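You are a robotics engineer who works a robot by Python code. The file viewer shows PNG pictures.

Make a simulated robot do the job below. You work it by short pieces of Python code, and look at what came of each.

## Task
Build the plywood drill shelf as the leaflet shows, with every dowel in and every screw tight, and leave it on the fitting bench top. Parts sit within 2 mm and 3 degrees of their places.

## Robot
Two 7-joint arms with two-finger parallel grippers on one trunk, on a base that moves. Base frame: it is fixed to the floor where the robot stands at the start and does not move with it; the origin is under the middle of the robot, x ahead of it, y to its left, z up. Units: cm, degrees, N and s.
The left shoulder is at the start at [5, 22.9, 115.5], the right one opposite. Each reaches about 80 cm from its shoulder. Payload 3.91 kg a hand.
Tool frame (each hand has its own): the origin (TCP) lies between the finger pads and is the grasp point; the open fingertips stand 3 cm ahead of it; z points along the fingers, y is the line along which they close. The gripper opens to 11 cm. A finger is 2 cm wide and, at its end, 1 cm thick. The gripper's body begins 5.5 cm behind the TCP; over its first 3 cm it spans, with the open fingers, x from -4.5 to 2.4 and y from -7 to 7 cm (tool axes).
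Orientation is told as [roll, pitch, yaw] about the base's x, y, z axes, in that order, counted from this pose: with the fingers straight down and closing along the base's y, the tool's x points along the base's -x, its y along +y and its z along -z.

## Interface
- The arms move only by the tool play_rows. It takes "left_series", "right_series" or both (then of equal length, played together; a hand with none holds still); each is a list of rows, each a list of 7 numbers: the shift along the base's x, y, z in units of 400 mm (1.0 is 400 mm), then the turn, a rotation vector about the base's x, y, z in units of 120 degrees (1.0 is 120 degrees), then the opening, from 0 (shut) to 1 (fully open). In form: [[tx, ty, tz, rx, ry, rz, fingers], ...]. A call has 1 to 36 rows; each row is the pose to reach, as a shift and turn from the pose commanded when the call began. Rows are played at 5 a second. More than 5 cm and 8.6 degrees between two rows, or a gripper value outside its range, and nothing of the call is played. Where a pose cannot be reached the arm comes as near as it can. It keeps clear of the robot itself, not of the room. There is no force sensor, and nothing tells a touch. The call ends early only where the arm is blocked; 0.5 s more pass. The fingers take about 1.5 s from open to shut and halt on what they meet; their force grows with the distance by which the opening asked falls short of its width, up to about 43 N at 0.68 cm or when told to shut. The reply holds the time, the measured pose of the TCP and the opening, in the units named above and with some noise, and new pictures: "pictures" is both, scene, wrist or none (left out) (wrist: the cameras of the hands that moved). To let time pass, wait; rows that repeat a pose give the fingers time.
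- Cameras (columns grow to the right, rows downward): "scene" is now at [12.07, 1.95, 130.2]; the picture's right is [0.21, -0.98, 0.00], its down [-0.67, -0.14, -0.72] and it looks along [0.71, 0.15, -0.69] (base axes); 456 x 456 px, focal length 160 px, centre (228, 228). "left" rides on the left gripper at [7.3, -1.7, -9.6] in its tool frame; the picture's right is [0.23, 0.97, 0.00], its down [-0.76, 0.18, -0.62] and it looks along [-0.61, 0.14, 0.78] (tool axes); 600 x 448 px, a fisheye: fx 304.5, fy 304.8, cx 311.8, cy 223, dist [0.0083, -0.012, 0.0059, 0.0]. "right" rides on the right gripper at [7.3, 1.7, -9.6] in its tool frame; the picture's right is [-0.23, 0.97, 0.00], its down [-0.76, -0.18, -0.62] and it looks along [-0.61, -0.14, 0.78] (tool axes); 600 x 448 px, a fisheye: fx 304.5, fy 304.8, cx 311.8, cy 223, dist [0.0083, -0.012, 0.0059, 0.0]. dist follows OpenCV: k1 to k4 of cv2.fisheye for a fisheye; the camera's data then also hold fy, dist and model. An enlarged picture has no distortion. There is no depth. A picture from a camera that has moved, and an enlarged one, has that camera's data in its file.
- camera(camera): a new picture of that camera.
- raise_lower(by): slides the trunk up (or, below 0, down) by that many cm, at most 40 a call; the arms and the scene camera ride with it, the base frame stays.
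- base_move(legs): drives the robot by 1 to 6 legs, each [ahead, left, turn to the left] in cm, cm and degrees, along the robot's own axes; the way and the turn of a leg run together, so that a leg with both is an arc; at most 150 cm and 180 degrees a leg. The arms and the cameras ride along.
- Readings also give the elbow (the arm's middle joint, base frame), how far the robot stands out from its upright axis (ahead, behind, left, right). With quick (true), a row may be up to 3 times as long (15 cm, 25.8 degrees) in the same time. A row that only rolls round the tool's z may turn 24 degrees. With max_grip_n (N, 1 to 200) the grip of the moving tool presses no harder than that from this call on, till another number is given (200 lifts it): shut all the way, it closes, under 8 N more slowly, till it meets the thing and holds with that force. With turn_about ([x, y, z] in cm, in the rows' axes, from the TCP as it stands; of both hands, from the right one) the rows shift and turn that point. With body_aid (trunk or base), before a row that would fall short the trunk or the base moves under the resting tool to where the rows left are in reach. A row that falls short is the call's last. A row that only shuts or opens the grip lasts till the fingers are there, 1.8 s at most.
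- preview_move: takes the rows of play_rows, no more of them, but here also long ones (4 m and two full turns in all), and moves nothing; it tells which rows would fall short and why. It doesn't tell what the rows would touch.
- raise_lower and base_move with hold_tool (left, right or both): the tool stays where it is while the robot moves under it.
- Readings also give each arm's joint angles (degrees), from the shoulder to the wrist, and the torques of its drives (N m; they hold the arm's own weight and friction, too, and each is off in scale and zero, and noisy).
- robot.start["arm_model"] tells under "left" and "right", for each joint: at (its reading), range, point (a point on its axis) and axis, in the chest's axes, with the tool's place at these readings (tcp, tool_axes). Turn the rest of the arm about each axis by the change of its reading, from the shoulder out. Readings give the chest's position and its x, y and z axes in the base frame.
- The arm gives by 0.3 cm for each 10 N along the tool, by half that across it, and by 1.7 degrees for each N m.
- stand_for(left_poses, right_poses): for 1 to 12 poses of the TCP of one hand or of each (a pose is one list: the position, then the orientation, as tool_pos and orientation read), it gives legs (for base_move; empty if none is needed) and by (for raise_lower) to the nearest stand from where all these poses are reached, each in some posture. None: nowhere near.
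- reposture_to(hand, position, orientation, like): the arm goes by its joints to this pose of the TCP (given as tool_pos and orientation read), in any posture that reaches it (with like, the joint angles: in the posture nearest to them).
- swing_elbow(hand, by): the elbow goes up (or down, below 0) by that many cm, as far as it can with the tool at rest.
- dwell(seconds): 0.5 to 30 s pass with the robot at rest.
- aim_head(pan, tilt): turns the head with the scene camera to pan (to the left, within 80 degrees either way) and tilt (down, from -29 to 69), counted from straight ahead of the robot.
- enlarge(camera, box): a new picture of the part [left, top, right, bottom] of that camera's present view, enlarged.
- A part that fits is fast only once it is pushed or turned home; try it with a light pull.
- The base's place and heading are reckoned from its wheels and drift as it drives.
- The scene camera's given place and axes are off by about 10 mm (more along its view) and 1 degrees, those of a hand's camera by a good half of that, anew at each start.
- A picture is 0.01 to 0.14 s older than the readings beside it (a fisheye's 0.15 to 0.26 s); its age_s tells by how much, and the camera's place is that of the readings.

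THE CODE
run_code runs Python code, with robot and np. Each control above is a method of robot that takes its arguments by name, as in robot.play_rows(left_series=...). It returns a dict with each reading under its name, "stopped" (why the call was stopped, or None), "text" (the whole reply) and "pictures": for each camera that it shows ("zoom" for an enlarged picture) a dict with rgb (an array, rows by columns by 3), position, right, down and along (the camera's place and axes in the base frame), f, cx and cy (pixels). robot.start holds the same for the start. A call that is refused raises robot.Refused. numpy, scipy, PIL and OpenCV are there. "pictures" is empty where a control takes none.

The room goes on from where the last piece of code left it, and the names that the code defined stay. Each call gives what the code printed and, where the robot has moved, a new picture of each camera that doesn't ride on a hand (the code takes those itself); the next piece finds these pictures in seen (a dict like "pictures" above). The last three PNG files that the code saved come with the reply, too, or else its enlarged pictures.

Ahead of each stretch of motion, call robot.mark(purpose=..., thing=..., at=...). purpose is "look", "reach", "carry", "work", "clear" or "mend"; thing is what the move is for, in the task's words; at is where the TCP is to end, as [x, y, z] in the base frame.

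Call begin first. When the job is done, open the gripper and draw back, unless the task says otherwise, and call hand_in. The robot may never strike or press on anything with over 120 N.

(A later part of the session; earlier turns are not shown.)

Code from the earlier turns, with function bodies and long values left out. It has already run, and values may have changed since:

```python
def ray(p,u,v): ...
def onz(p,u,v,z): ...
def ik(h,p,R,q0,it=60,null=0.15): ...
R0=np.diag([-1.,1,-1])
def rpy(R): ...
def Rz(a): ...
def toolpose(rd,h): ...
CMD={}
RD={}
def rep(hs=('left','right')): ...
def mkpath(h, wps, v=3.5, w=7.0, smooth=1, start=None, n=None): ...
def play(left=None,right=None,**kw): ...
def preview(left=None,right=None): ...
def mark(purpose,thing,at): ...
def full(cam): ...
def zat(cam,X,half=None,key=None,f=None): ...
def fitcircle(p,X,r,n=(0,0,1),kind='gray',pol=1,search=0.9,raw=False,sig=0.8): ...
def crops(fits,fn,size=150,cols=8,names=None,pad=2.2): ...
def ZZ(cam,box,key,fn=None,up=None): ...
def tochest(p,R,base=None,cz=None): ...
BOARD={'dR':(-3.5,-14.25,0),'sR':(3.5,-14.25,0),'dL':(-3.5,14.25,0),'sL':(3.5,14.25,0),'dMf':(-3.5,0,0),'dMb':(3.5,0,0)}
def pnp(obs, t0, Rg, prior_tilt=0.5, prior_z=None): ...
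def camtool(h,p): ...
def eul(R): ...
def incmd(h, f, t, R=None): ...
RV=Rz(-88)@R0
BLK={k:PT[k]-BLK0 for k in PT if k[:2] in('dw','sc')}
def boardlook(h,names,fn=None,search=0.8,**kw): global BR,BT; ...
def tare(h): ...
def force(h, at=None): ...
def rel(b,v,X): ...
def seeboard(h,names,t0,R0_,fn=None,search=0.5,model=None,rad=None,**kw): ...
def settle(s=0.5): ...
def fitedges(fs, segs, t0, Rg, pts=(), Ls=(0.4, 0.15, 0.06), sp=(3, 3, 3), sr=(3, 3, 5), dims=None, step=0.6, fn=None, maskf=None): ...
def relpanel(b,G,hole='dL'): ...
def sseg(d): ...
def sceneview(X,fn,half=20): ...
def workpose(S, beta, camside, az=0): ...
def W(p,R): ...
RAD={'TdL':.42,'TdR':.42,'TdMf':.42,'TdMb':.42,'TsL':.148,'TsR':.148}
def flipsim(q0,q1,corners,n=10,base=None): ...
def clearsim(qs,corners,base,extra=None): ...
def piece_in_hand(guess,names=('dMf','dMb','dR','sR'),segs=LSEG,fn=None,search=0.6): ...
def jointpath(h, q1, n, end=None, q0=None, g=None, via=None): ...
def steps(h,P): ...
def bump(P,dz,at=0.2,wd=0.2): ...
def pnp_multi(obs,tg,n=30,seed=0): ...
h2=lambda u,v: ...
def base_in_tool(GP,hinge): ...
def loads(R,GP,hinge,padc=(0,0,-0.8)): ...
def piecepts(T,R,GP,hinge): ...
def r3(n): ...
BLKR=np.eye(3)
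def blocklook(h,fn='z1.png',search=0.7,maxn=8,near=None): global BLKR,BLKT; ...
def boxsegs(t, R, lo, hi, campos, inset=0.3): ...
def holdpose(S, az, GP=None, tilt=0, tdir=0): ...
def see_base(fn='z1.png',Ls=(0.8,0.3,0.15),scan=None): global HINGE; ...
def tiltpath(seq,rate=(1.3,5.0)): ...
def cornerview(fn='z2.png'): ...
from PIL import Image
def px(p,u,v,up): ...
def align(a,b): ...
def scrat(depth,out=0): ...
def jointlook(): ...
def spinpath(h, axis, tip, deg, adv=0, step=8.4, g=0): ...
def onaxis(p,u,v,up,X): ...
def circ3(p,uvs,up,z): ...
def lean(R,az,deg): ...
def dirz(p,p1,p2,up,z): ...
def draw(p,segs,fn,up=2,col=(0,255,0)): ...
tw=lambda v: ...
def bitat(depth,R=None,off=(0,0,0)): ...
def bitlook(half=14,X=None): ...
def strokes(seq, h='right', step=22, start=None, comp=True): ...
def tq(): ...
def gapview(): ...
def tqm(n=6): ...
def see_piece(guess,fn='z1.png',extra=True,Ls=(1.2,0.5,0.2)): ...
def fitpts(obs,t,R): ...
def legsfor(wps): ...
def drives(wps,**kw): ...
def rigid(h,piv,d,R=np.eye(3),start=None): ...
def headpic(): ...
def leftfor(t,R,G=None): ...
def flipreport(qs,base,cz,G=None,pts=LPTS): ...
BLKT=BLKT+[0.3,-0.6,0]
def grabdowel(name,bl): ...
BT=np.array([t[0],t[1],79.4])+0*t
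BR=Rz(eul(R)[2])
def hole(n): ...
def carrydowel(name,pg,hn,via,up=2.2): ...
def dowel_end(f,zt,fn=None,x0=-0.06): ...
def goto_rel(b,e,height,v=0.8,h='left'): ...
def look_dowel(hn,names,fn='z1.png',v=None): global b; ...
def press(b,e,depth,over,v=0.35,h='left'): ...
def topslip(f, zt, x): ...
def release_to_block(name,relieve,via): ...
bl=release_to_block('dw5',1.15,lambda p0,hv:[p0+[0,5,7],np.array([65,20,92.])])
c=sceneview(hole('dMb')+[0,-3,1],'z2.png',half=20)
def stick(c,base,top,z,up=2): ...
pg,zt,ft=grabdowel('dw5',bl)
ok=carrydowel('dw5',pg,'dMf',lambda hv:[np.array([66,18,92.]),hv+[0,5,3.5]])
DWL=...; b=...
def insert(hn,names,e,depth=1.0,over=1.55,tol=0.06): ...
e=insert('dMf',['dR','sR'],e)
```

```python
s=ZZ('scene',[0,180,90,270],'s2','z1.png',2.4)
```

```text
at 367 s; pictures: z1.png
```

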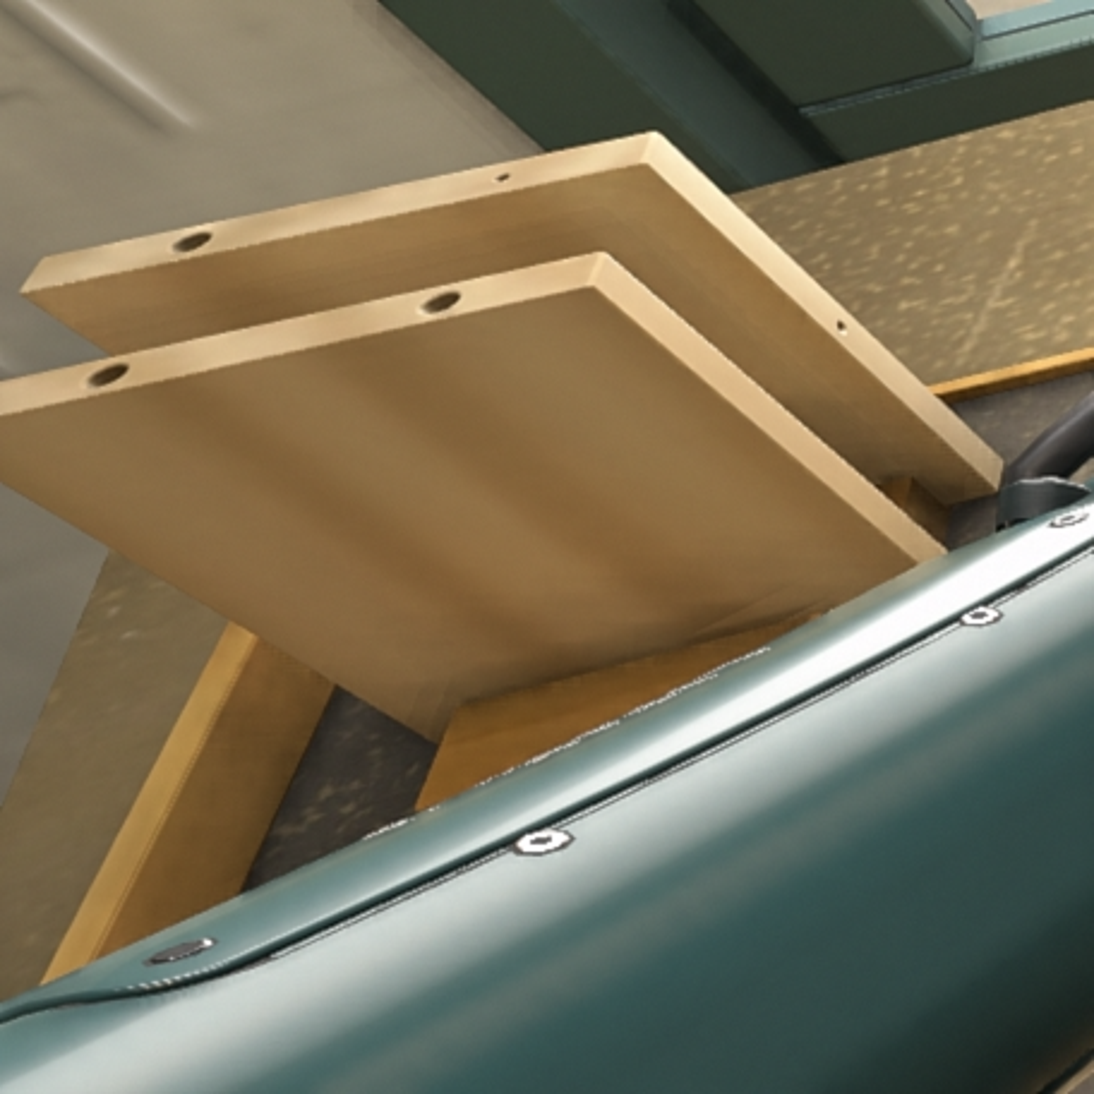

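```python
H2=[onz(*px(s,u,v,2.4),92.9) for u,v in((108,375),(441,301))]; H3=[onz(*px(s,u,v,2.4),92.9) for u,v in((193,241),(503,177))]; print(np.round(H2,2),np.round(H3,2))
c2=(H2[0]+H2[1])/2; RP=Rz(-89)@R0; hv=c2+[0,0,7]
p0=CMD['left'][0]
pl=mkpath('left',[(p0+[0,0,0.8],None,0,0.6),(None,None,0.17),(None,None,0.18),(p0+[0,0,4.2],RV,0.2,1.8),(p0+[1,7,10],RV,0.25),(hv+[-3,-14,1.5],RP,0.3),(hv,RP,0.3,2.5)],v=4.5,smooth=1)
tx=preview(left=pl+mkpath('left',[(c2+[0,0,-5.4],RP)],start=pl[-1],n=3)); print(len(pl),tx)
if 'every row' in tx:
    mark('reach','divider',c2+[0,0,-5.4]); play(left=pl); settle(); rep(('left',))
    c=sceneview(hole('dMb')+[0,-3,1],'z2.png',half=20)
    fl_=full('left'); Image.fromarray(fl_['rgb']).resize((1200,896),Image.LANCZOS).save('z1.png')
```

```text
[[85.58 50.92 92.9 ]
 [85.8  43.93 92.9 ]] [[91.11 51.04 92.9 ]
 [91.25 44.05 92.9 ]]
23 every row is in reach
t 372.6 stopped None base [18.51, 4.45, -20.5] chest z 115.44
left [85.64 47.34 99.84] [0.1, 0.0, -89.2] w 3.27 err [-0.05 -0.09 -0.06] [ 0.  -0.1 -0.2] 
    q [81.4, 59.1, -56.9, 35.7, 66.2, -100.9, -95.7] elbow [56.57, 42.15, 114.09]
at 373 s; pictures: scene, z2.png, z1.png
```

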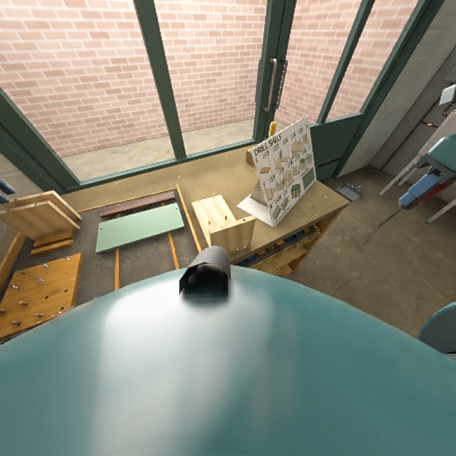

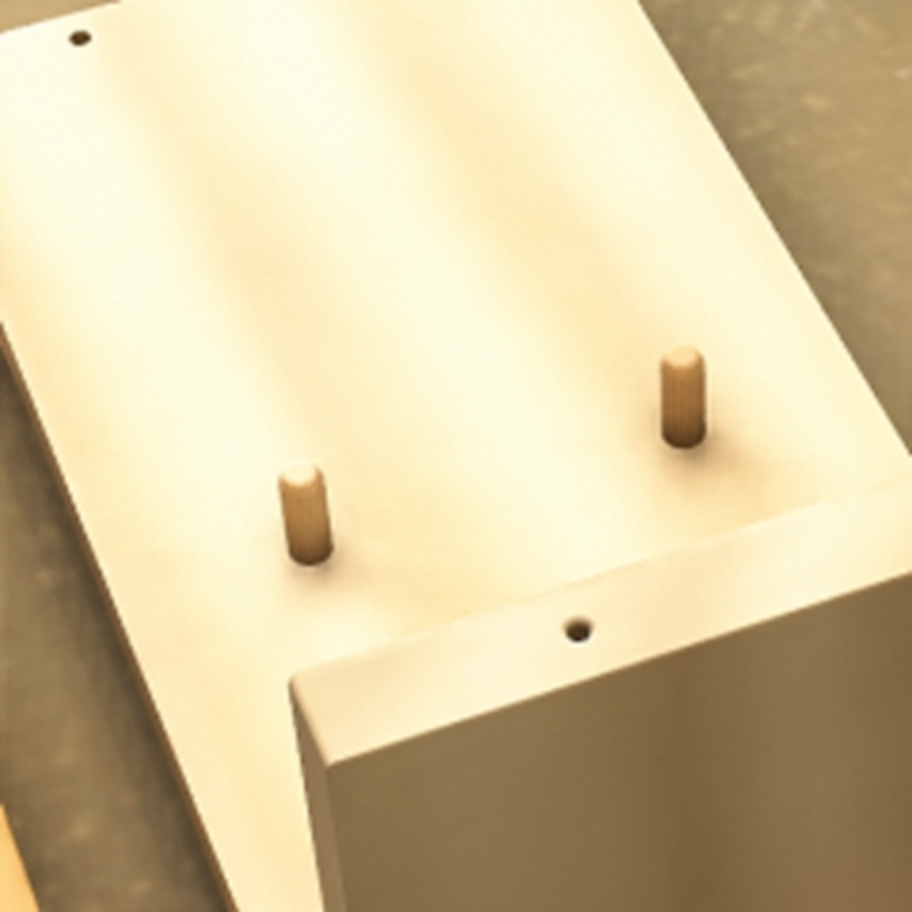

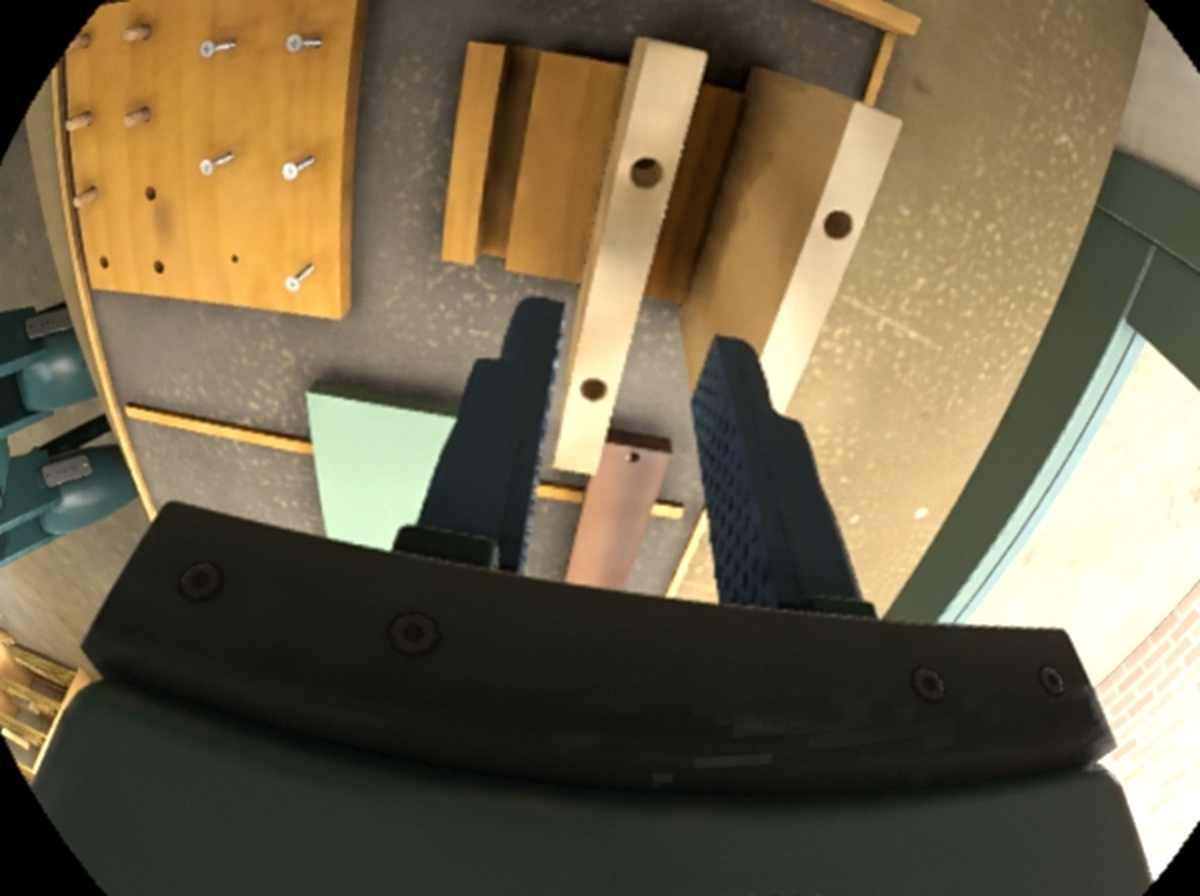

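```python
print(stick(c,(684,431),(682,356),79.4))
DIV={'Tf':(3.5,0,0),'Tb':(-3.5,0,0)}
TOPSEG={'left':[((-6.7,y,0),(6.7,y,0)) for y in(.75,-.75)]+[((x,-.55,0),(x,.55,0)) for x in(7,-7)]}
t,R,e,fits,f=seeboard('left',['Tf','Tb'],c2+[-0.5,0,0],Rz(91),'z2.png',search=0.9,model=DIV,rad={'Tf':.42,'Tb':.42},prior_tilt=0.3); print(t,eul(R),[x['r'] for x in fits])
t,R,i=fitedges([f],TOPSEG,t,R,pts=[(x['p'],x['uv'],DIV[x['name']],0.003+x['res']) for x in fits],Ls=(0.12,0.06),sr=(.3,.3,2),step=0.5,fn='z1.png'); print(t,eul(R),i['inl'],i['per'])
T,Rt=camtool('left',f); print('in tool',Rt.T@(t-T))
```

```text
[0.   0.01 1.95]
[85.389 47.061 92.956] [ 0.    -0.    91.118] [np.float64(0.4245097357592912), np.float64(0.41806982900099016)]
[85.391 47.079 92.942] [ 0.205  0.195 91.137] 1.0 {('left', 0): (26, -0.006), ('left', 1): (26, 0.004), ('left', 2): (3, -0.011), ('left', 3): (3, 0.0)}
in tool [-0.164 -0.319  6.87 ]
at 373 s; pictures: z2.png, z1.png
```

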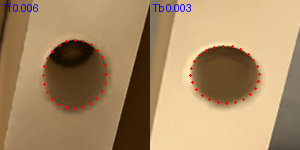

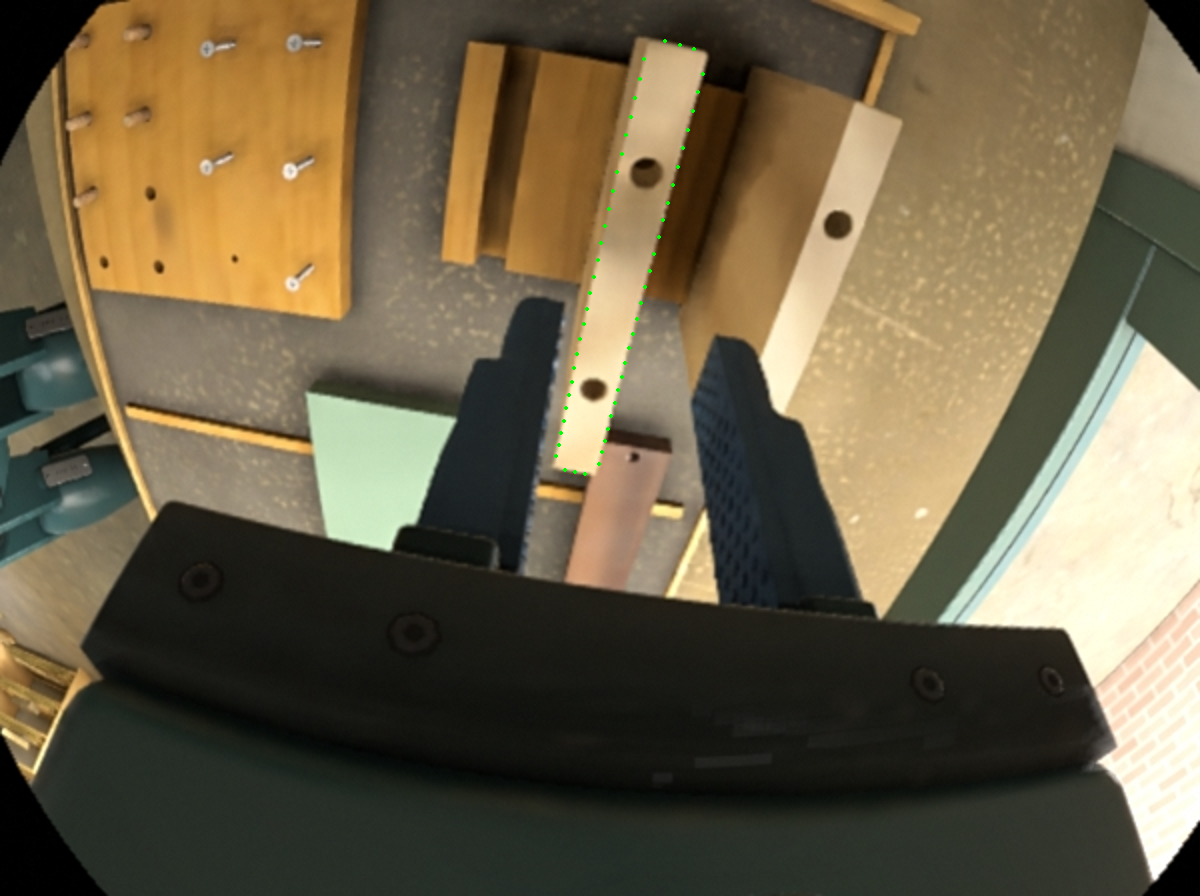

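```python
tc,Rc=incmd('left',f,t,R); Rg=Rz(eul(Rc)[2]-180)@R0; pg=tc+[0,0,-5.5]; tare('left')
play(left=mkpath('left',[(pg+[0,0,8.5],Rg,0.28,1.6),(pg+[0,0,1.0],Rg,0.25,2.6),(pg,Rg,0.24,0.6)])); settle(); rep(('left',)); print(force('left'))
fl_=full('left'); Image.fromarray(fl_['rgb']).resize((1200,896),Image.LANCZOS).save('z1.png'); T,Rt=camtool('left',fl_); print(Rt.T@(t-T))
```

```text
t 375.0 stopped None base [18.51, 4.45, -20.5] chest z 115.44
left [85.32 47.2  87.59] [0.1, 0.0, -88.8] w 2.67 err [-0.05 -0.06  0.06] [ 0.  -0.1 -0.3] 
    q [65.0, 57.2, -54.0, 33.7, 70.6, -86.8, -95.4] elbow [55.9, 41.8, 108.94]
[-0.88   3.205 -1.474]
[-0.099 -0.049 -5.332]
at 375 s; pictures: scene, z1.png
```

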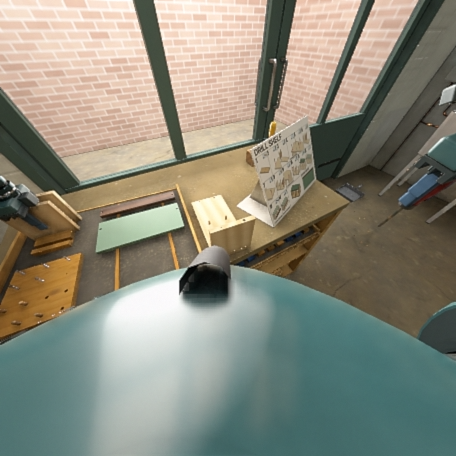

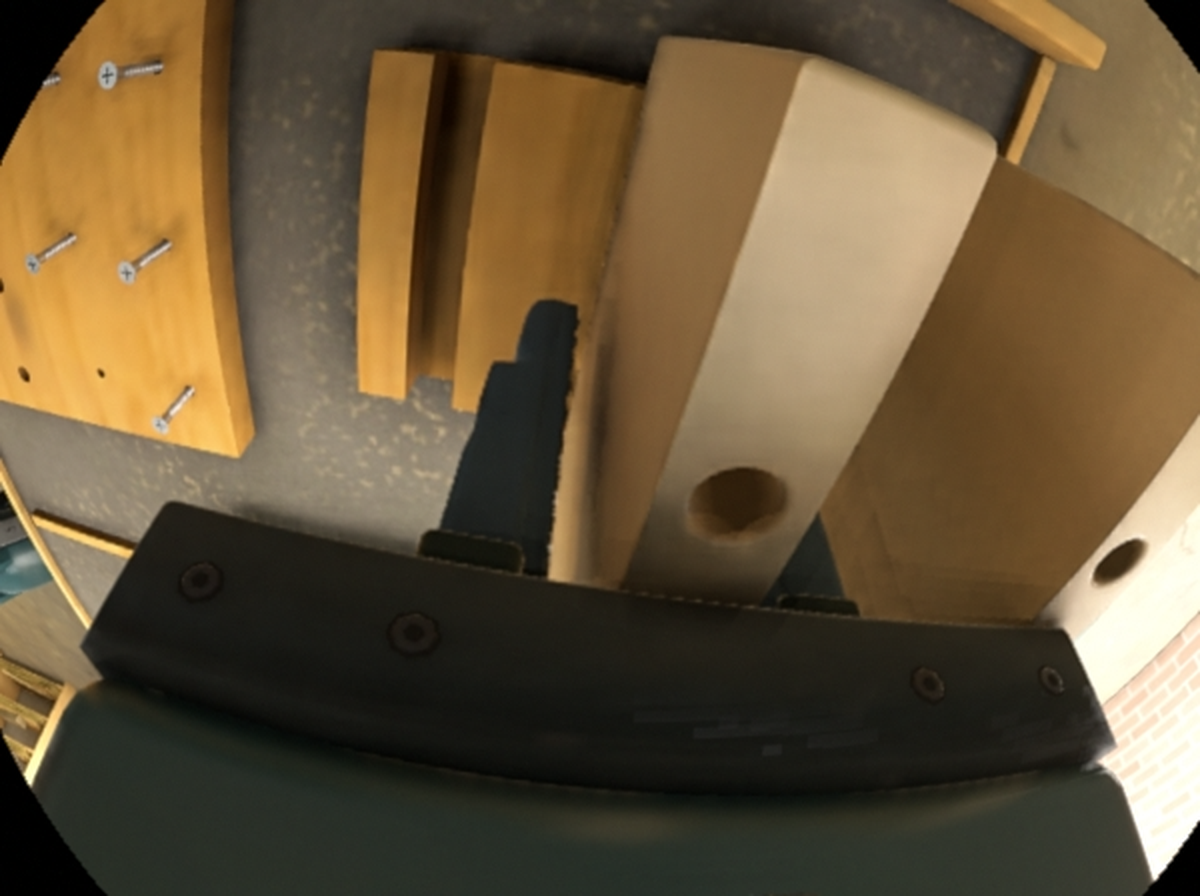

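```python
pg2=pg+[0,0,-0.17]
pl=[[pg2,Rg,0.22],[pg2,Rg,0.1],[pg2,Rg,0],[pg2,Rg,0],[pg2,Rg,0]]
pl+=mkpath('left',[(pg2+[0,0,3.5],Rg,0,1.2),(pg2+[0,0,6.5],Rg,0,2.0),(np.array([73,18,96.]),Rg,0)],v=4,start=pl[-1],smooth=2)
mark('carry','divider',hole('dMf')+[0,3.5,8.5]); play(left=pl)
WS2=(19.9,6,-37); r=drives([WS2]); print(r['stopped']); settle(); rep()
Image.fromarray(full('scene')['rgb']).resize((1140,1140),Image.LANCZOS).save('z2.png')
fl_=full('left'); Image.fromarray(fl_['rgb']).resize((1200,896),Image.LANCZOS).save('z1.png')
```

```text
None
t 381.9 stopped None base [19.5, 6.28, -37.1] chest z 115.45
left [76.08  3.6  95.97] [0.1, -0.1, -105.2] w 1.49 err [ 0.   -0.03  0.  ] [0. 0. 0.] 
    q [63.8, 57.2, -56.0, 100.3, 78.0, -103.4, -30.6] elbow [66.28, 31.33, 108.37]
right [ 24.74 -43.94 109.55] [10.5, 5.6, 158.7] w 2.67 err [-0.02 -0.01 -0.01] [0. 0. 0.] 
    q [134.8, 82.1, -110.4, 126.1, -83.0, 105.7, 27.0] elbow [-4.22, -42.83, 119.27]
at 382 s; pictures: scene, z2.png, z1.png
```

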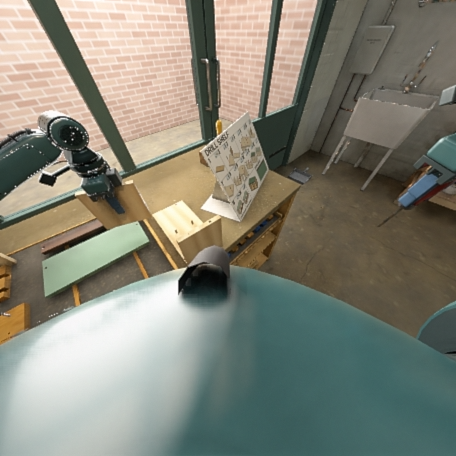

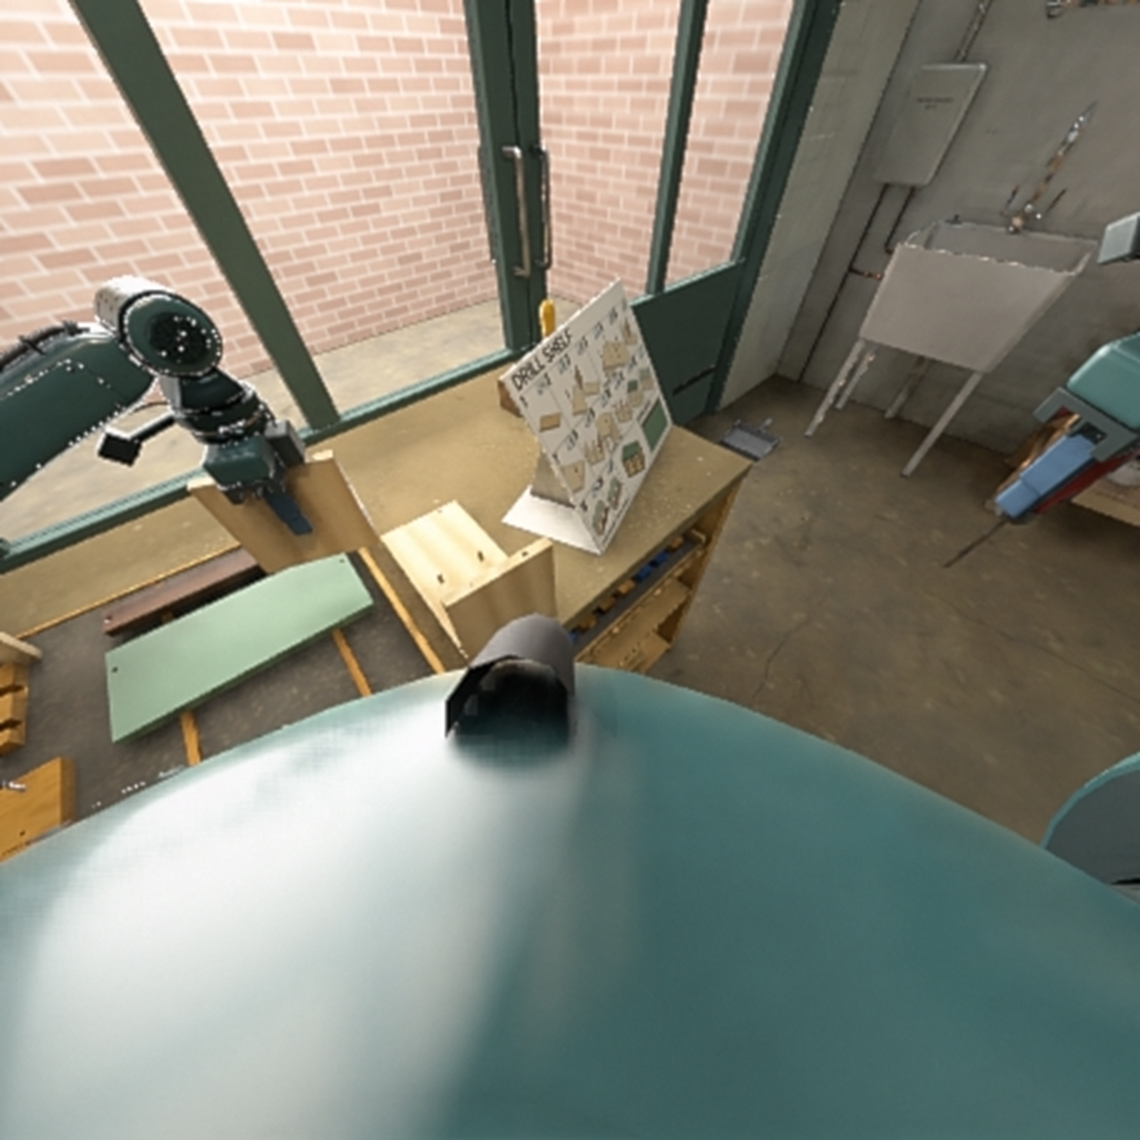

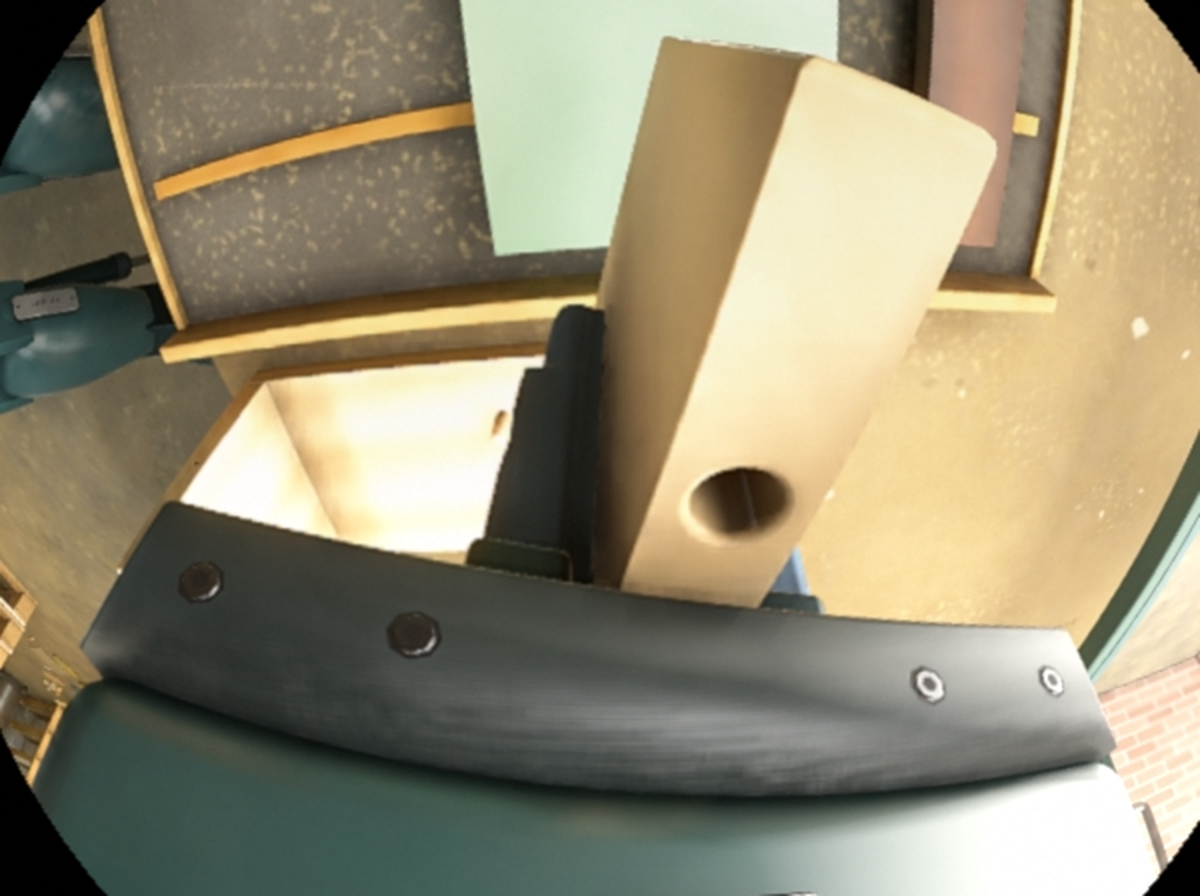

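```python
DSEG={'left':[((2.6,-.75*s_,0),(6.8,-.75*s_,0)) for s_ in(1,-1)]+[((7,-.6,0),(7,.6,0)),((7,.75,-.3),(7,.75,-13.7)),((6.8,.75,-14),(1,.75,-14))]}
RX=np.diag([1.,-1,-1])
def div_in_hand(G,fn='z1.png'):
    f=full('left'); T,Rt=camtool('left',f); t,R=T+Rt@G[0],Rt@G[1]; X=t+R@[3.5,0,0]
    ft=fitcircle(zat('left',X,half=45,f=f),X,0.42,n=R[:,2],search=0.25); print('hole r %.3f res %.4f'%(ft['r'],ft['res']))
    t,R,i=fitedges([f],DSEG,t,R,pts=[(ft['p'],ft['uv'],(3.5,0,0),0.01)],Ls=(0.2,0.08,0.04),sp=(.3,.3,.1),sr=(1,1,1),step=0.3,fn=fn)
    tp,Rp=Rt.T@(t-T),Rt.T@R; print('in hand',tp.round(3),eul(Rp@RX),'bottom',(tp+Rp@[0,0,-14]).round(3),'inl',i['inl'],i['per'],i['sd'].round(2)); return tp,Rp
GD=div_in_hand((np.array([-0.1,0,-5.4]),RX))
def scene_board(names,fn=None,search=0.9):
    global BT,BR
    t,R,e,fits,f=seeboard('scene',names,BT,BR,fn,search=search,rad=RAD,prior_tilt=0.1,prior_z=0.1); print('scene board',t.round(2),eul(R),'res %.3f'%e); BT,BR=t,Rz(eul(R)[2]); return t,R
_=scene_board(['TdL','sR','dR'],'z2.png')
```

```text
hole r 0.462 res 0.0117
in hand [-0.004  0.061 -5.346] [ 0.181 -0.086  0.014] bottom [-0.025  0.017  8.654] inl 1.0 {('left', 0): (13, 0.001), ('left', 1): (13, 0.001), ('left', 2): (3, -0.012), ('left', 3): (44, -0.001), ('left', 4): (19, 0.0)} [0.01 0.   0.01 0.03 0.03 0.08]
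dropped ['TdL', 'sR', 'dR']
Traceback (most recent call last):
  File "code175", line 11, in scene_board
    t,R,e,fits,f=seeboard('scene',names,BT,BR,fn,search=search,rad=RAD,prior_tilt=0.1,prior_z=0.1); print('scene board',t.round(2),eul(R),'res %.3f'%e); BT,BR=t,Rz(eul(R)[2]); return t,R
                 ~~~~~~~~^^^^^^^^^^^^^^^^^^^^^^^^^^^^^^^^^^^^^^^^^^^^^^^^^^^^^^^^^^^^^^^^^^^^^^^^^
  File "code43", line 12, in seeboard
    t,R,e=pnp([(x['p'],x['uv'],model[x['name']],0.005+x['res']) for x in good],t0,R0_,**kw)
          ~~~^^^^^^^^^^^^^^^^^^^^^^^^^^^^^^^^^^^^^^^^^^^^^^^^^^^^^^^^^^^^^^^^^^^^^^^^^^^^^^
  File "code25", line 11, in pnp
    s=least_squares(f,np.zeros(6),loss='soft_l1',f_scale=2.5); x=s.x
  File "code25", line 9, in f
    e=(np.cross(D,Xm@R.T+t0+x[:3]-O)/sg[:,None]).ravel()
                  ~~^~~~
ValueError: matmul: Input operand 1 has a mismatch in its core dimension 0, with gufunc signature (n?,k),(k,m?)->(n?,m?) (size 3 is different from 0)
at 382 s; pictures: z1.png, z2.png
```

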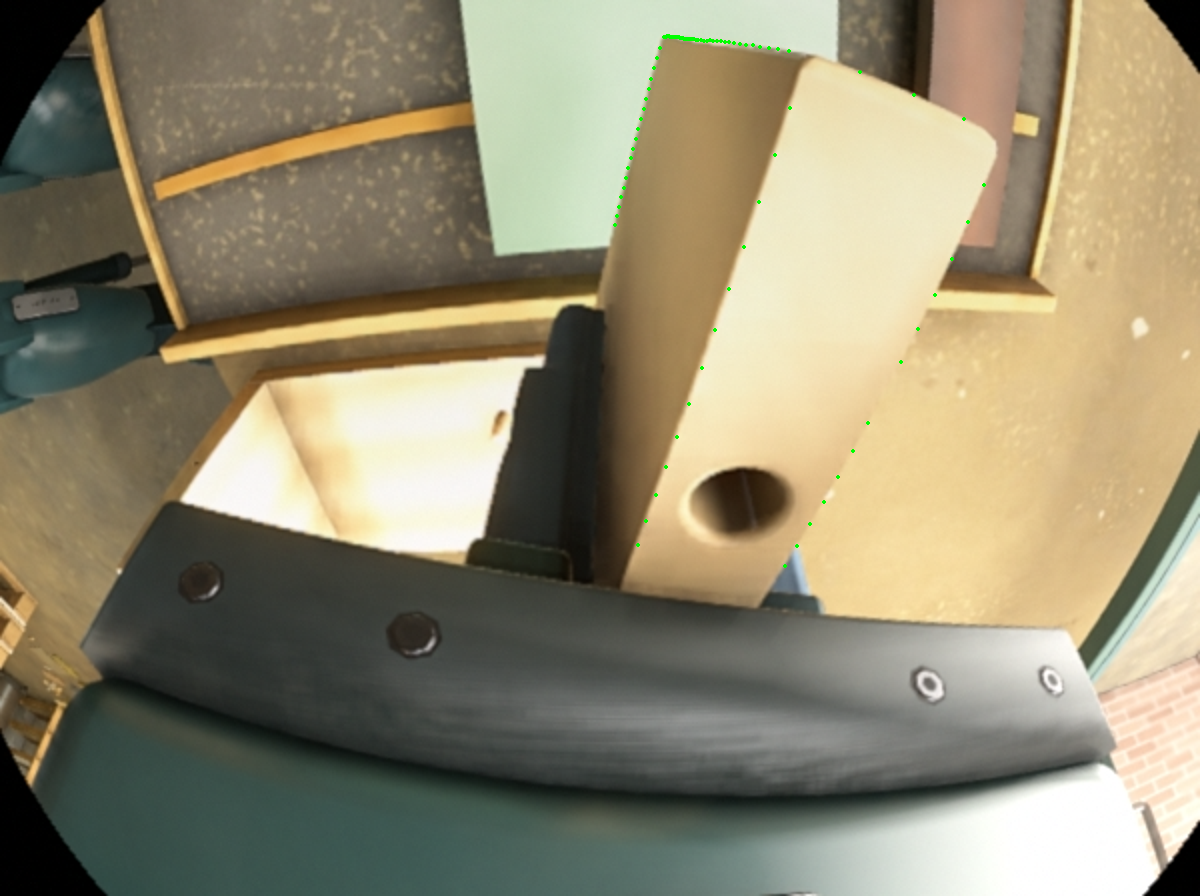

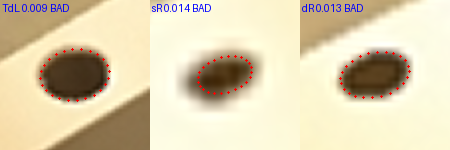

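```python
def scene_board(names,fn=None,search=0.9,t0=None,R0_=None,model=None,setb=True):
    global BT,BR
    f=full('scene'); fits=[]; t0=BT if t0 is None else t0; R0_=BR if R0_ is None else R0_; model=model or BOARD
    for n in names:
        X=t0+R0_@np.array(model[n],float); r=RAD.get(n,0.213 if n[0]=='s' else 0.392); ft=fitcircle(zat('scene',X,f=f),X,r,n=R0_[:,2],search=search); ft['name']=n; fits.append(ft)
    if fn: crops(fits,fn,names=['%s %.3f'%(x['name'],x['res']) for x in fits])
    t,R,e=pnp([(x['p'],x['uv'],model[x['name']],0.02+x['res']) for x in fits],t0,R0_,prior_tilt=0.1,prior_z=0.1); print('scene board',t.round(2),eul(R),'res %.3f'%e)
    if setb: BT,BR=t,Rz(eul(R)[2])
    return t,R
BT[2]=79.4; _=scene_board(['TdL','sR','dR'],'z2.png')
def panelpose(G,X,Rb,h):   # the hand's pose that puts the held panel's bottom centre h above X
    Rt=Rb@G[1].T; return np.array(X)+Rb@[0,0,14+h]-Rt@G[0],Rt
hv,Rh=panelpose(GD,BT,BR,3.4); print(hv,rpy(Rh))
pl=mkpath('left',[(hv+[1,3,2],Rz(-3)@Rh,0),(hv,Rh,0,1.5)],v=3.5); print(preview(left=pl)); play(left=pl); settle(); rep(('left',))
fl_=full('left'); Image.fromarray(fl_['rgb']).resize((1200,896),Image.LANCZOS).save('z1.png'); c=sceneview(BT+[0,0,2],'z3.png',half=22)
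```

```text
scene board [ 69.32 -11.31  79.37] [ 0.06   0.001 91.368] res 0.008
[ 69.272 -11.297  91.422] [  0.181   0.086 -88.618]
every row is in reach
t 384.3 stopped None base [19.51, 6.28, -37.1] chest z 115.35
left [ 69.13 -11.45  91.48] [-0.1, 0.2, -88.6] w 1.49 err [-0.14 -0.15  0.06] [0.11 0.28 0.02] 
    q [67.3, 32.4, -66.1, 90.7, 70.8, -101.1, 0.9] elbow [67.11, 18.01, 105.6]
at 384 s; pictures: scene, z2.png, z1.png, z3.png
```

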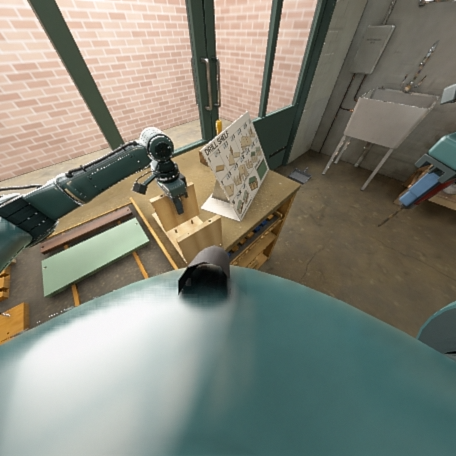

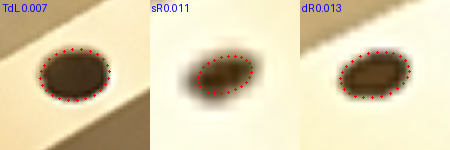

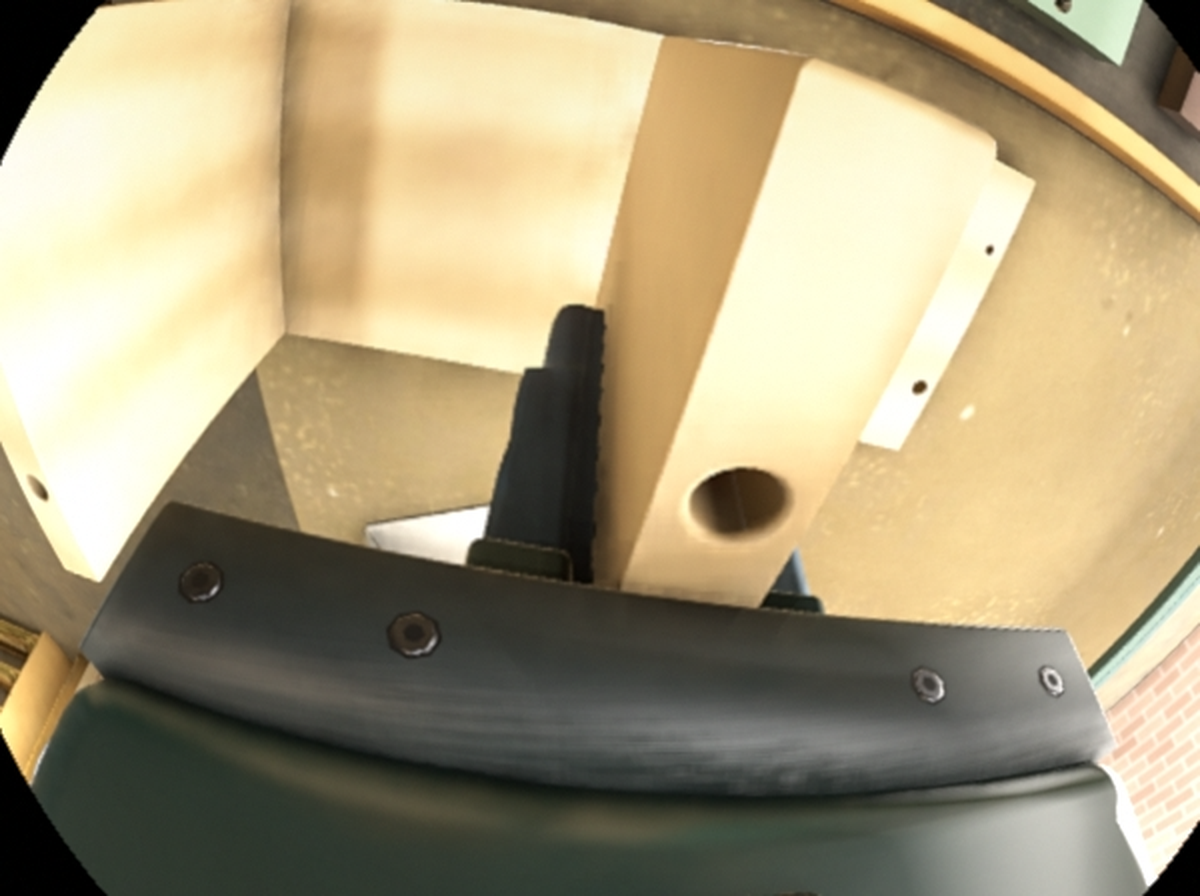

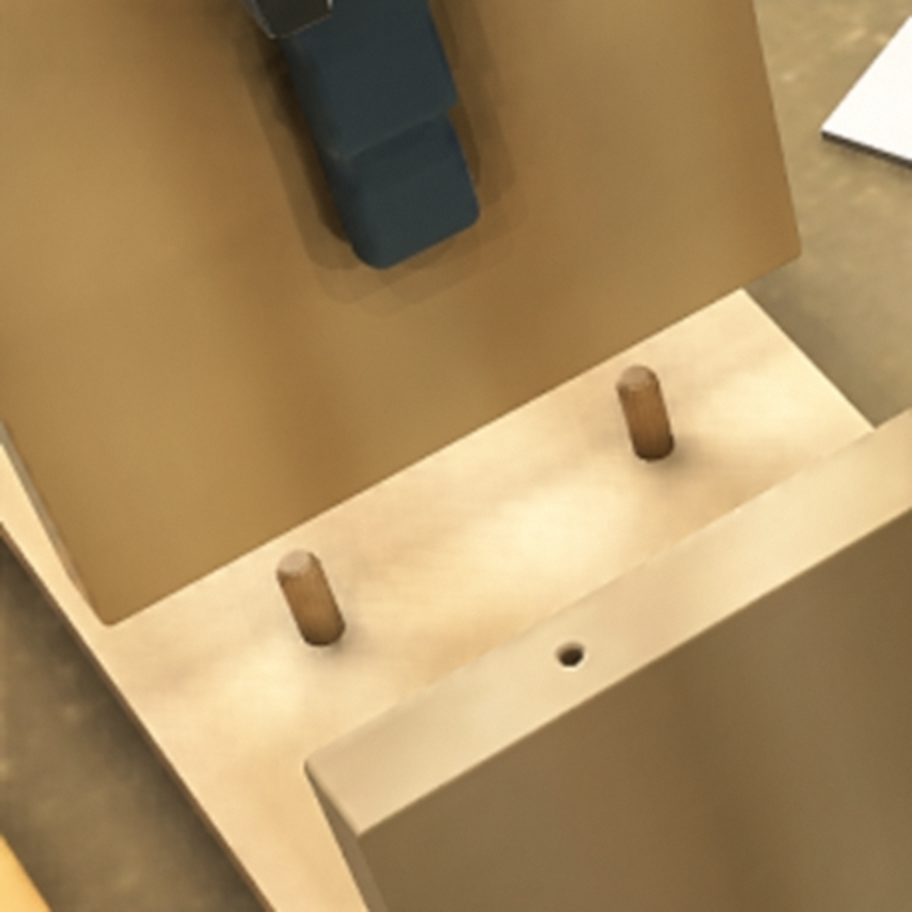

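```python
BSEG={'left':[((7,1.5,0),(7,10,0)),((-7,3.5,0),(-7,13,0)),((-6.8,-15,0),(6.8,-15,0)),((-6.5,13.5,0),(6,13.5,0)),((-7,13.5,1),(-7,13.5,6))]}
def look_board(names,segs,fn='z1.png',search=0.4,sr=(.3,.3,2)):
    global BT,BR,b
    t,R,e,fits,f=seeboard('left',list(names),BT,BR,None,search=search,prior_tilt=0.1,rad=RAD)
    t2,R2,i=fitedges([f],segs,t,R,pts=[(x['p'],x['uv'],BOARD[x['name']],0.004+x['res']) for x in fits],Ls=(0.15,0.08),sr=sr,step=0.8,fn=fn)
    T,Rt=camtool('left',f); print('board',t2.round(2),eul(R2),'holes only',(t-t2).round(2),i['per'].values()); BT,BR=t2,Rz(eul(R2)[2])
    b=dict(t=t2,R=R2,T=T,Rt=Rt,f=f,fits=fits); return b
def relp(b,G,X=(0,0,0),P=(0,0,-14)):
    return rel(b,G[0]+G[1]@np.array(P,float),X),b['R'].T@b['Rt']@G[1]
look_board(['sR','dR','TdL'],BSEG); e,Rr=relp(b,GD); print('bottom centre',e.round(3),eul(Rr))
# scene check
T,Rt=b['T'],b['Rt']; tw=lambda P:T+Rt@(GD[0]+GD[1]@np.array(P,float))
for nm,X,uv in [('cornerB',tw((7,.75,-14)),(108,627)),('cornerF',tw((-7,.75,-14)),(802,258)),('dMb',b['t']+b['R']@[3.5,0,2],(298,563)),('dMf',b['t']+b['R']@[-3.5,0,2],(637,378))]:
    print(nm,(b['R'].T@(onz(*px(c,*uv,2),X[2])-X)).round(2))
```

```text
board [ 69.08 -11.22  79.45] [-0.12  -0.12  91.398] holes only [ 0.06 -0.01 -0.07] dict_values([(3, -0.003), (11, 0.003), (17, -0.0), (15, -0.002), (6, -0.009)])
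bottom centre [-0.075 -0.103  3.379] [ 0.342 -0.027 -0.059]
cornerB [-0.12 -0.34 -0.  ]
cornerF [ 0.02 -0.22 -0.  ]
dMb [-0.09 -0.14 -0.  ]
dMf [-0.06 -0.14 -0.  ]
at 384 s; pictures: z1.png
```

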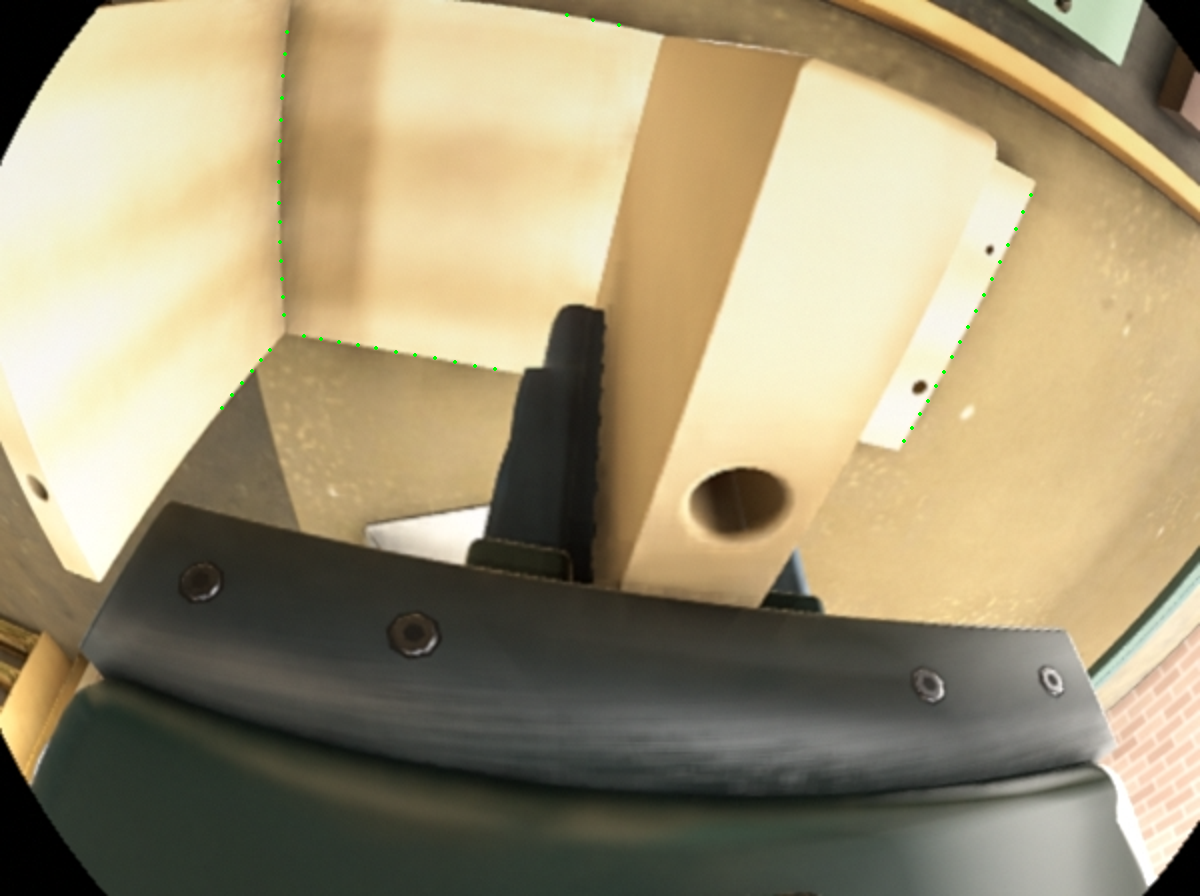

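```python
goto_rel(b,e+[0,-0.02,0],2.2); tare('left')
BSEG['left'][0]=((7,1.2,0),(7,6,0))
look_board(['sR','dR'],BSEG); e,Rr=relp(b,GD); print('bottom centre',e.round(3),eul(Rr)); c=sceneview(BT+[0,0,2],'z3.png',half=22)
```

```text
board [ 69.   -11.39  79.39] [-0.135 -0.24  91.326] holes only [ 0.08  0.03 -0.06] dict_values([(3, -0.0), (11, 0.001), (17, 0.001), (15, -0.002), (6, -0.008)])
bottom centre [-0.063  0.029  2.155] [ 0.328 -0.06  -0.044]
at 386 s; pictures: scene, z1.png, z3.png
```

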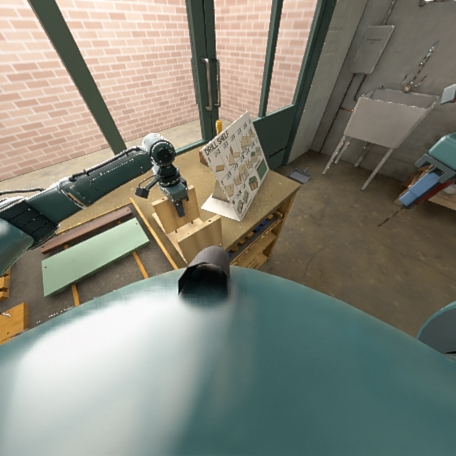

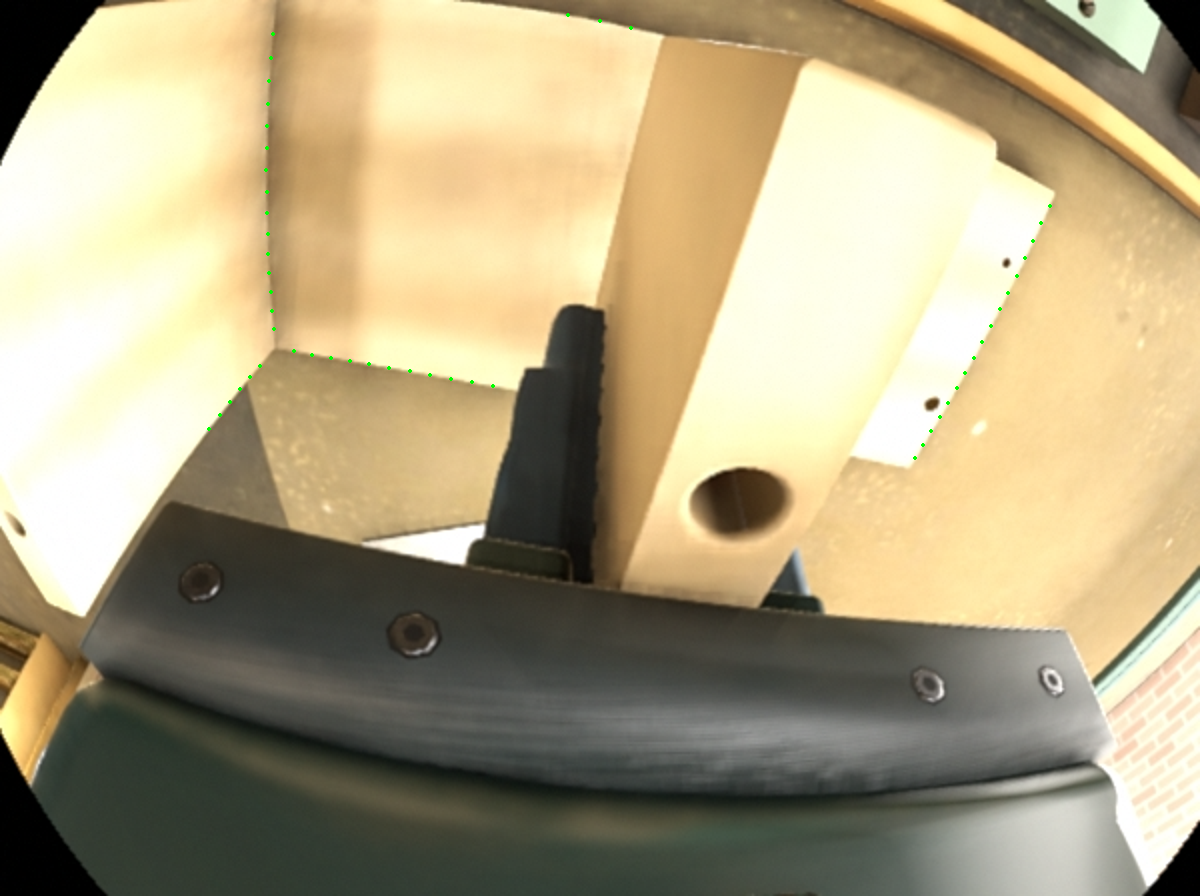

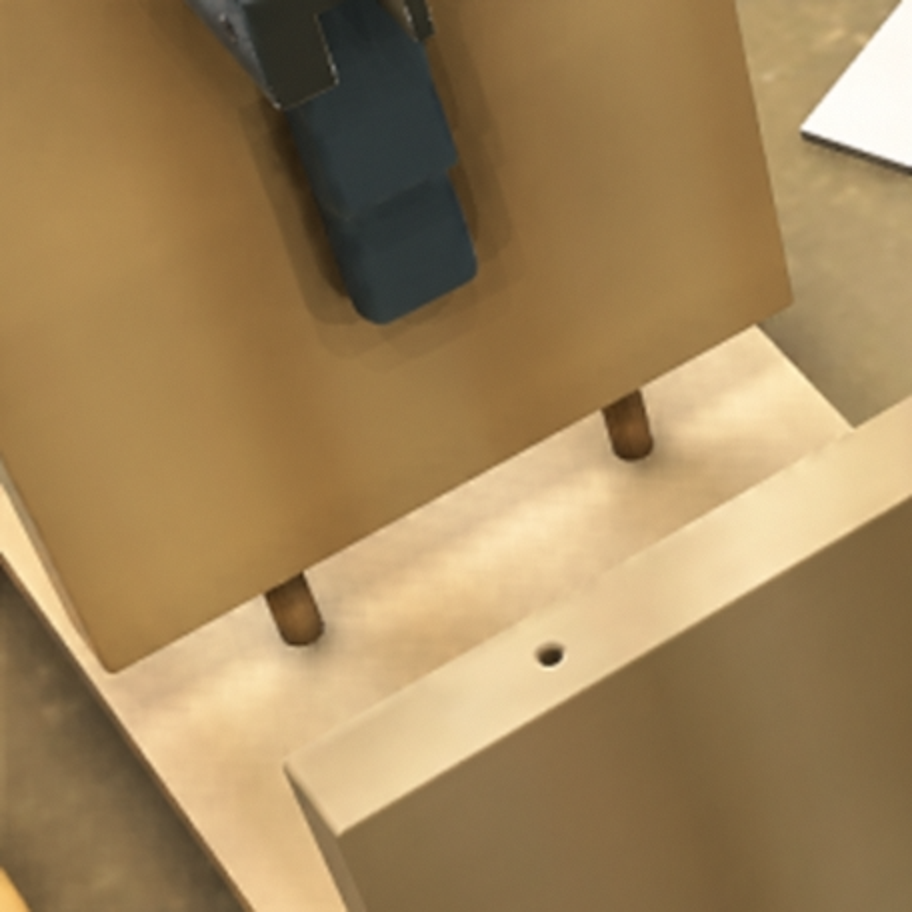

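```python
def chkp(G,names=('sR','dR'),segs=None,X=(0,0,0),P=(0,0,-14)):
    look_board(list(names),segs or BSEG); e,Rr=relp(b,G,X,P); print('bottom',e.round(3),eul(Rr),'F',(b['R'].T@force('left')).round(1),'err',(toolpose(RD,'left')[0]-CMD['left'][0]).round(2),'tq',RD['left_joint torques']); return e
p0=CMD['left'][0]; mark('work','divider',p0-[0,0,2.15])
play(left=mkpath('left',[(p0+b['R']@[0.06,-0.01,-0.45],None,None,0.2),(p0+b['R']@[0.06,-0.01,-1.5],None,None,0.35)])); settle()
e=chkp(GD); c=sceneview(BT+[0,0,2],'z3.png',half=22)
```

```text
board [ 69.05 -11.28  79.43] [-0.088 -0.137 91.331] holes only [ 0.06  0.01 -0.04] dict_values([(4, 0.0), (11, 0.001), (17, 0.001), (15, -0.001), (6, -0.007)])
bottom [-0.036 -0.062  1.381] [ 0.093  0.156 -0.064] F [ -1.3   0.1 -13.7] err [-0.02 -0.09  0.62] tq [7.79, 0.75, 2.62, 0.84, 0.1, 0.21, -0.09]
at 388 s; pictures: scene, z1.png, z3.png
```

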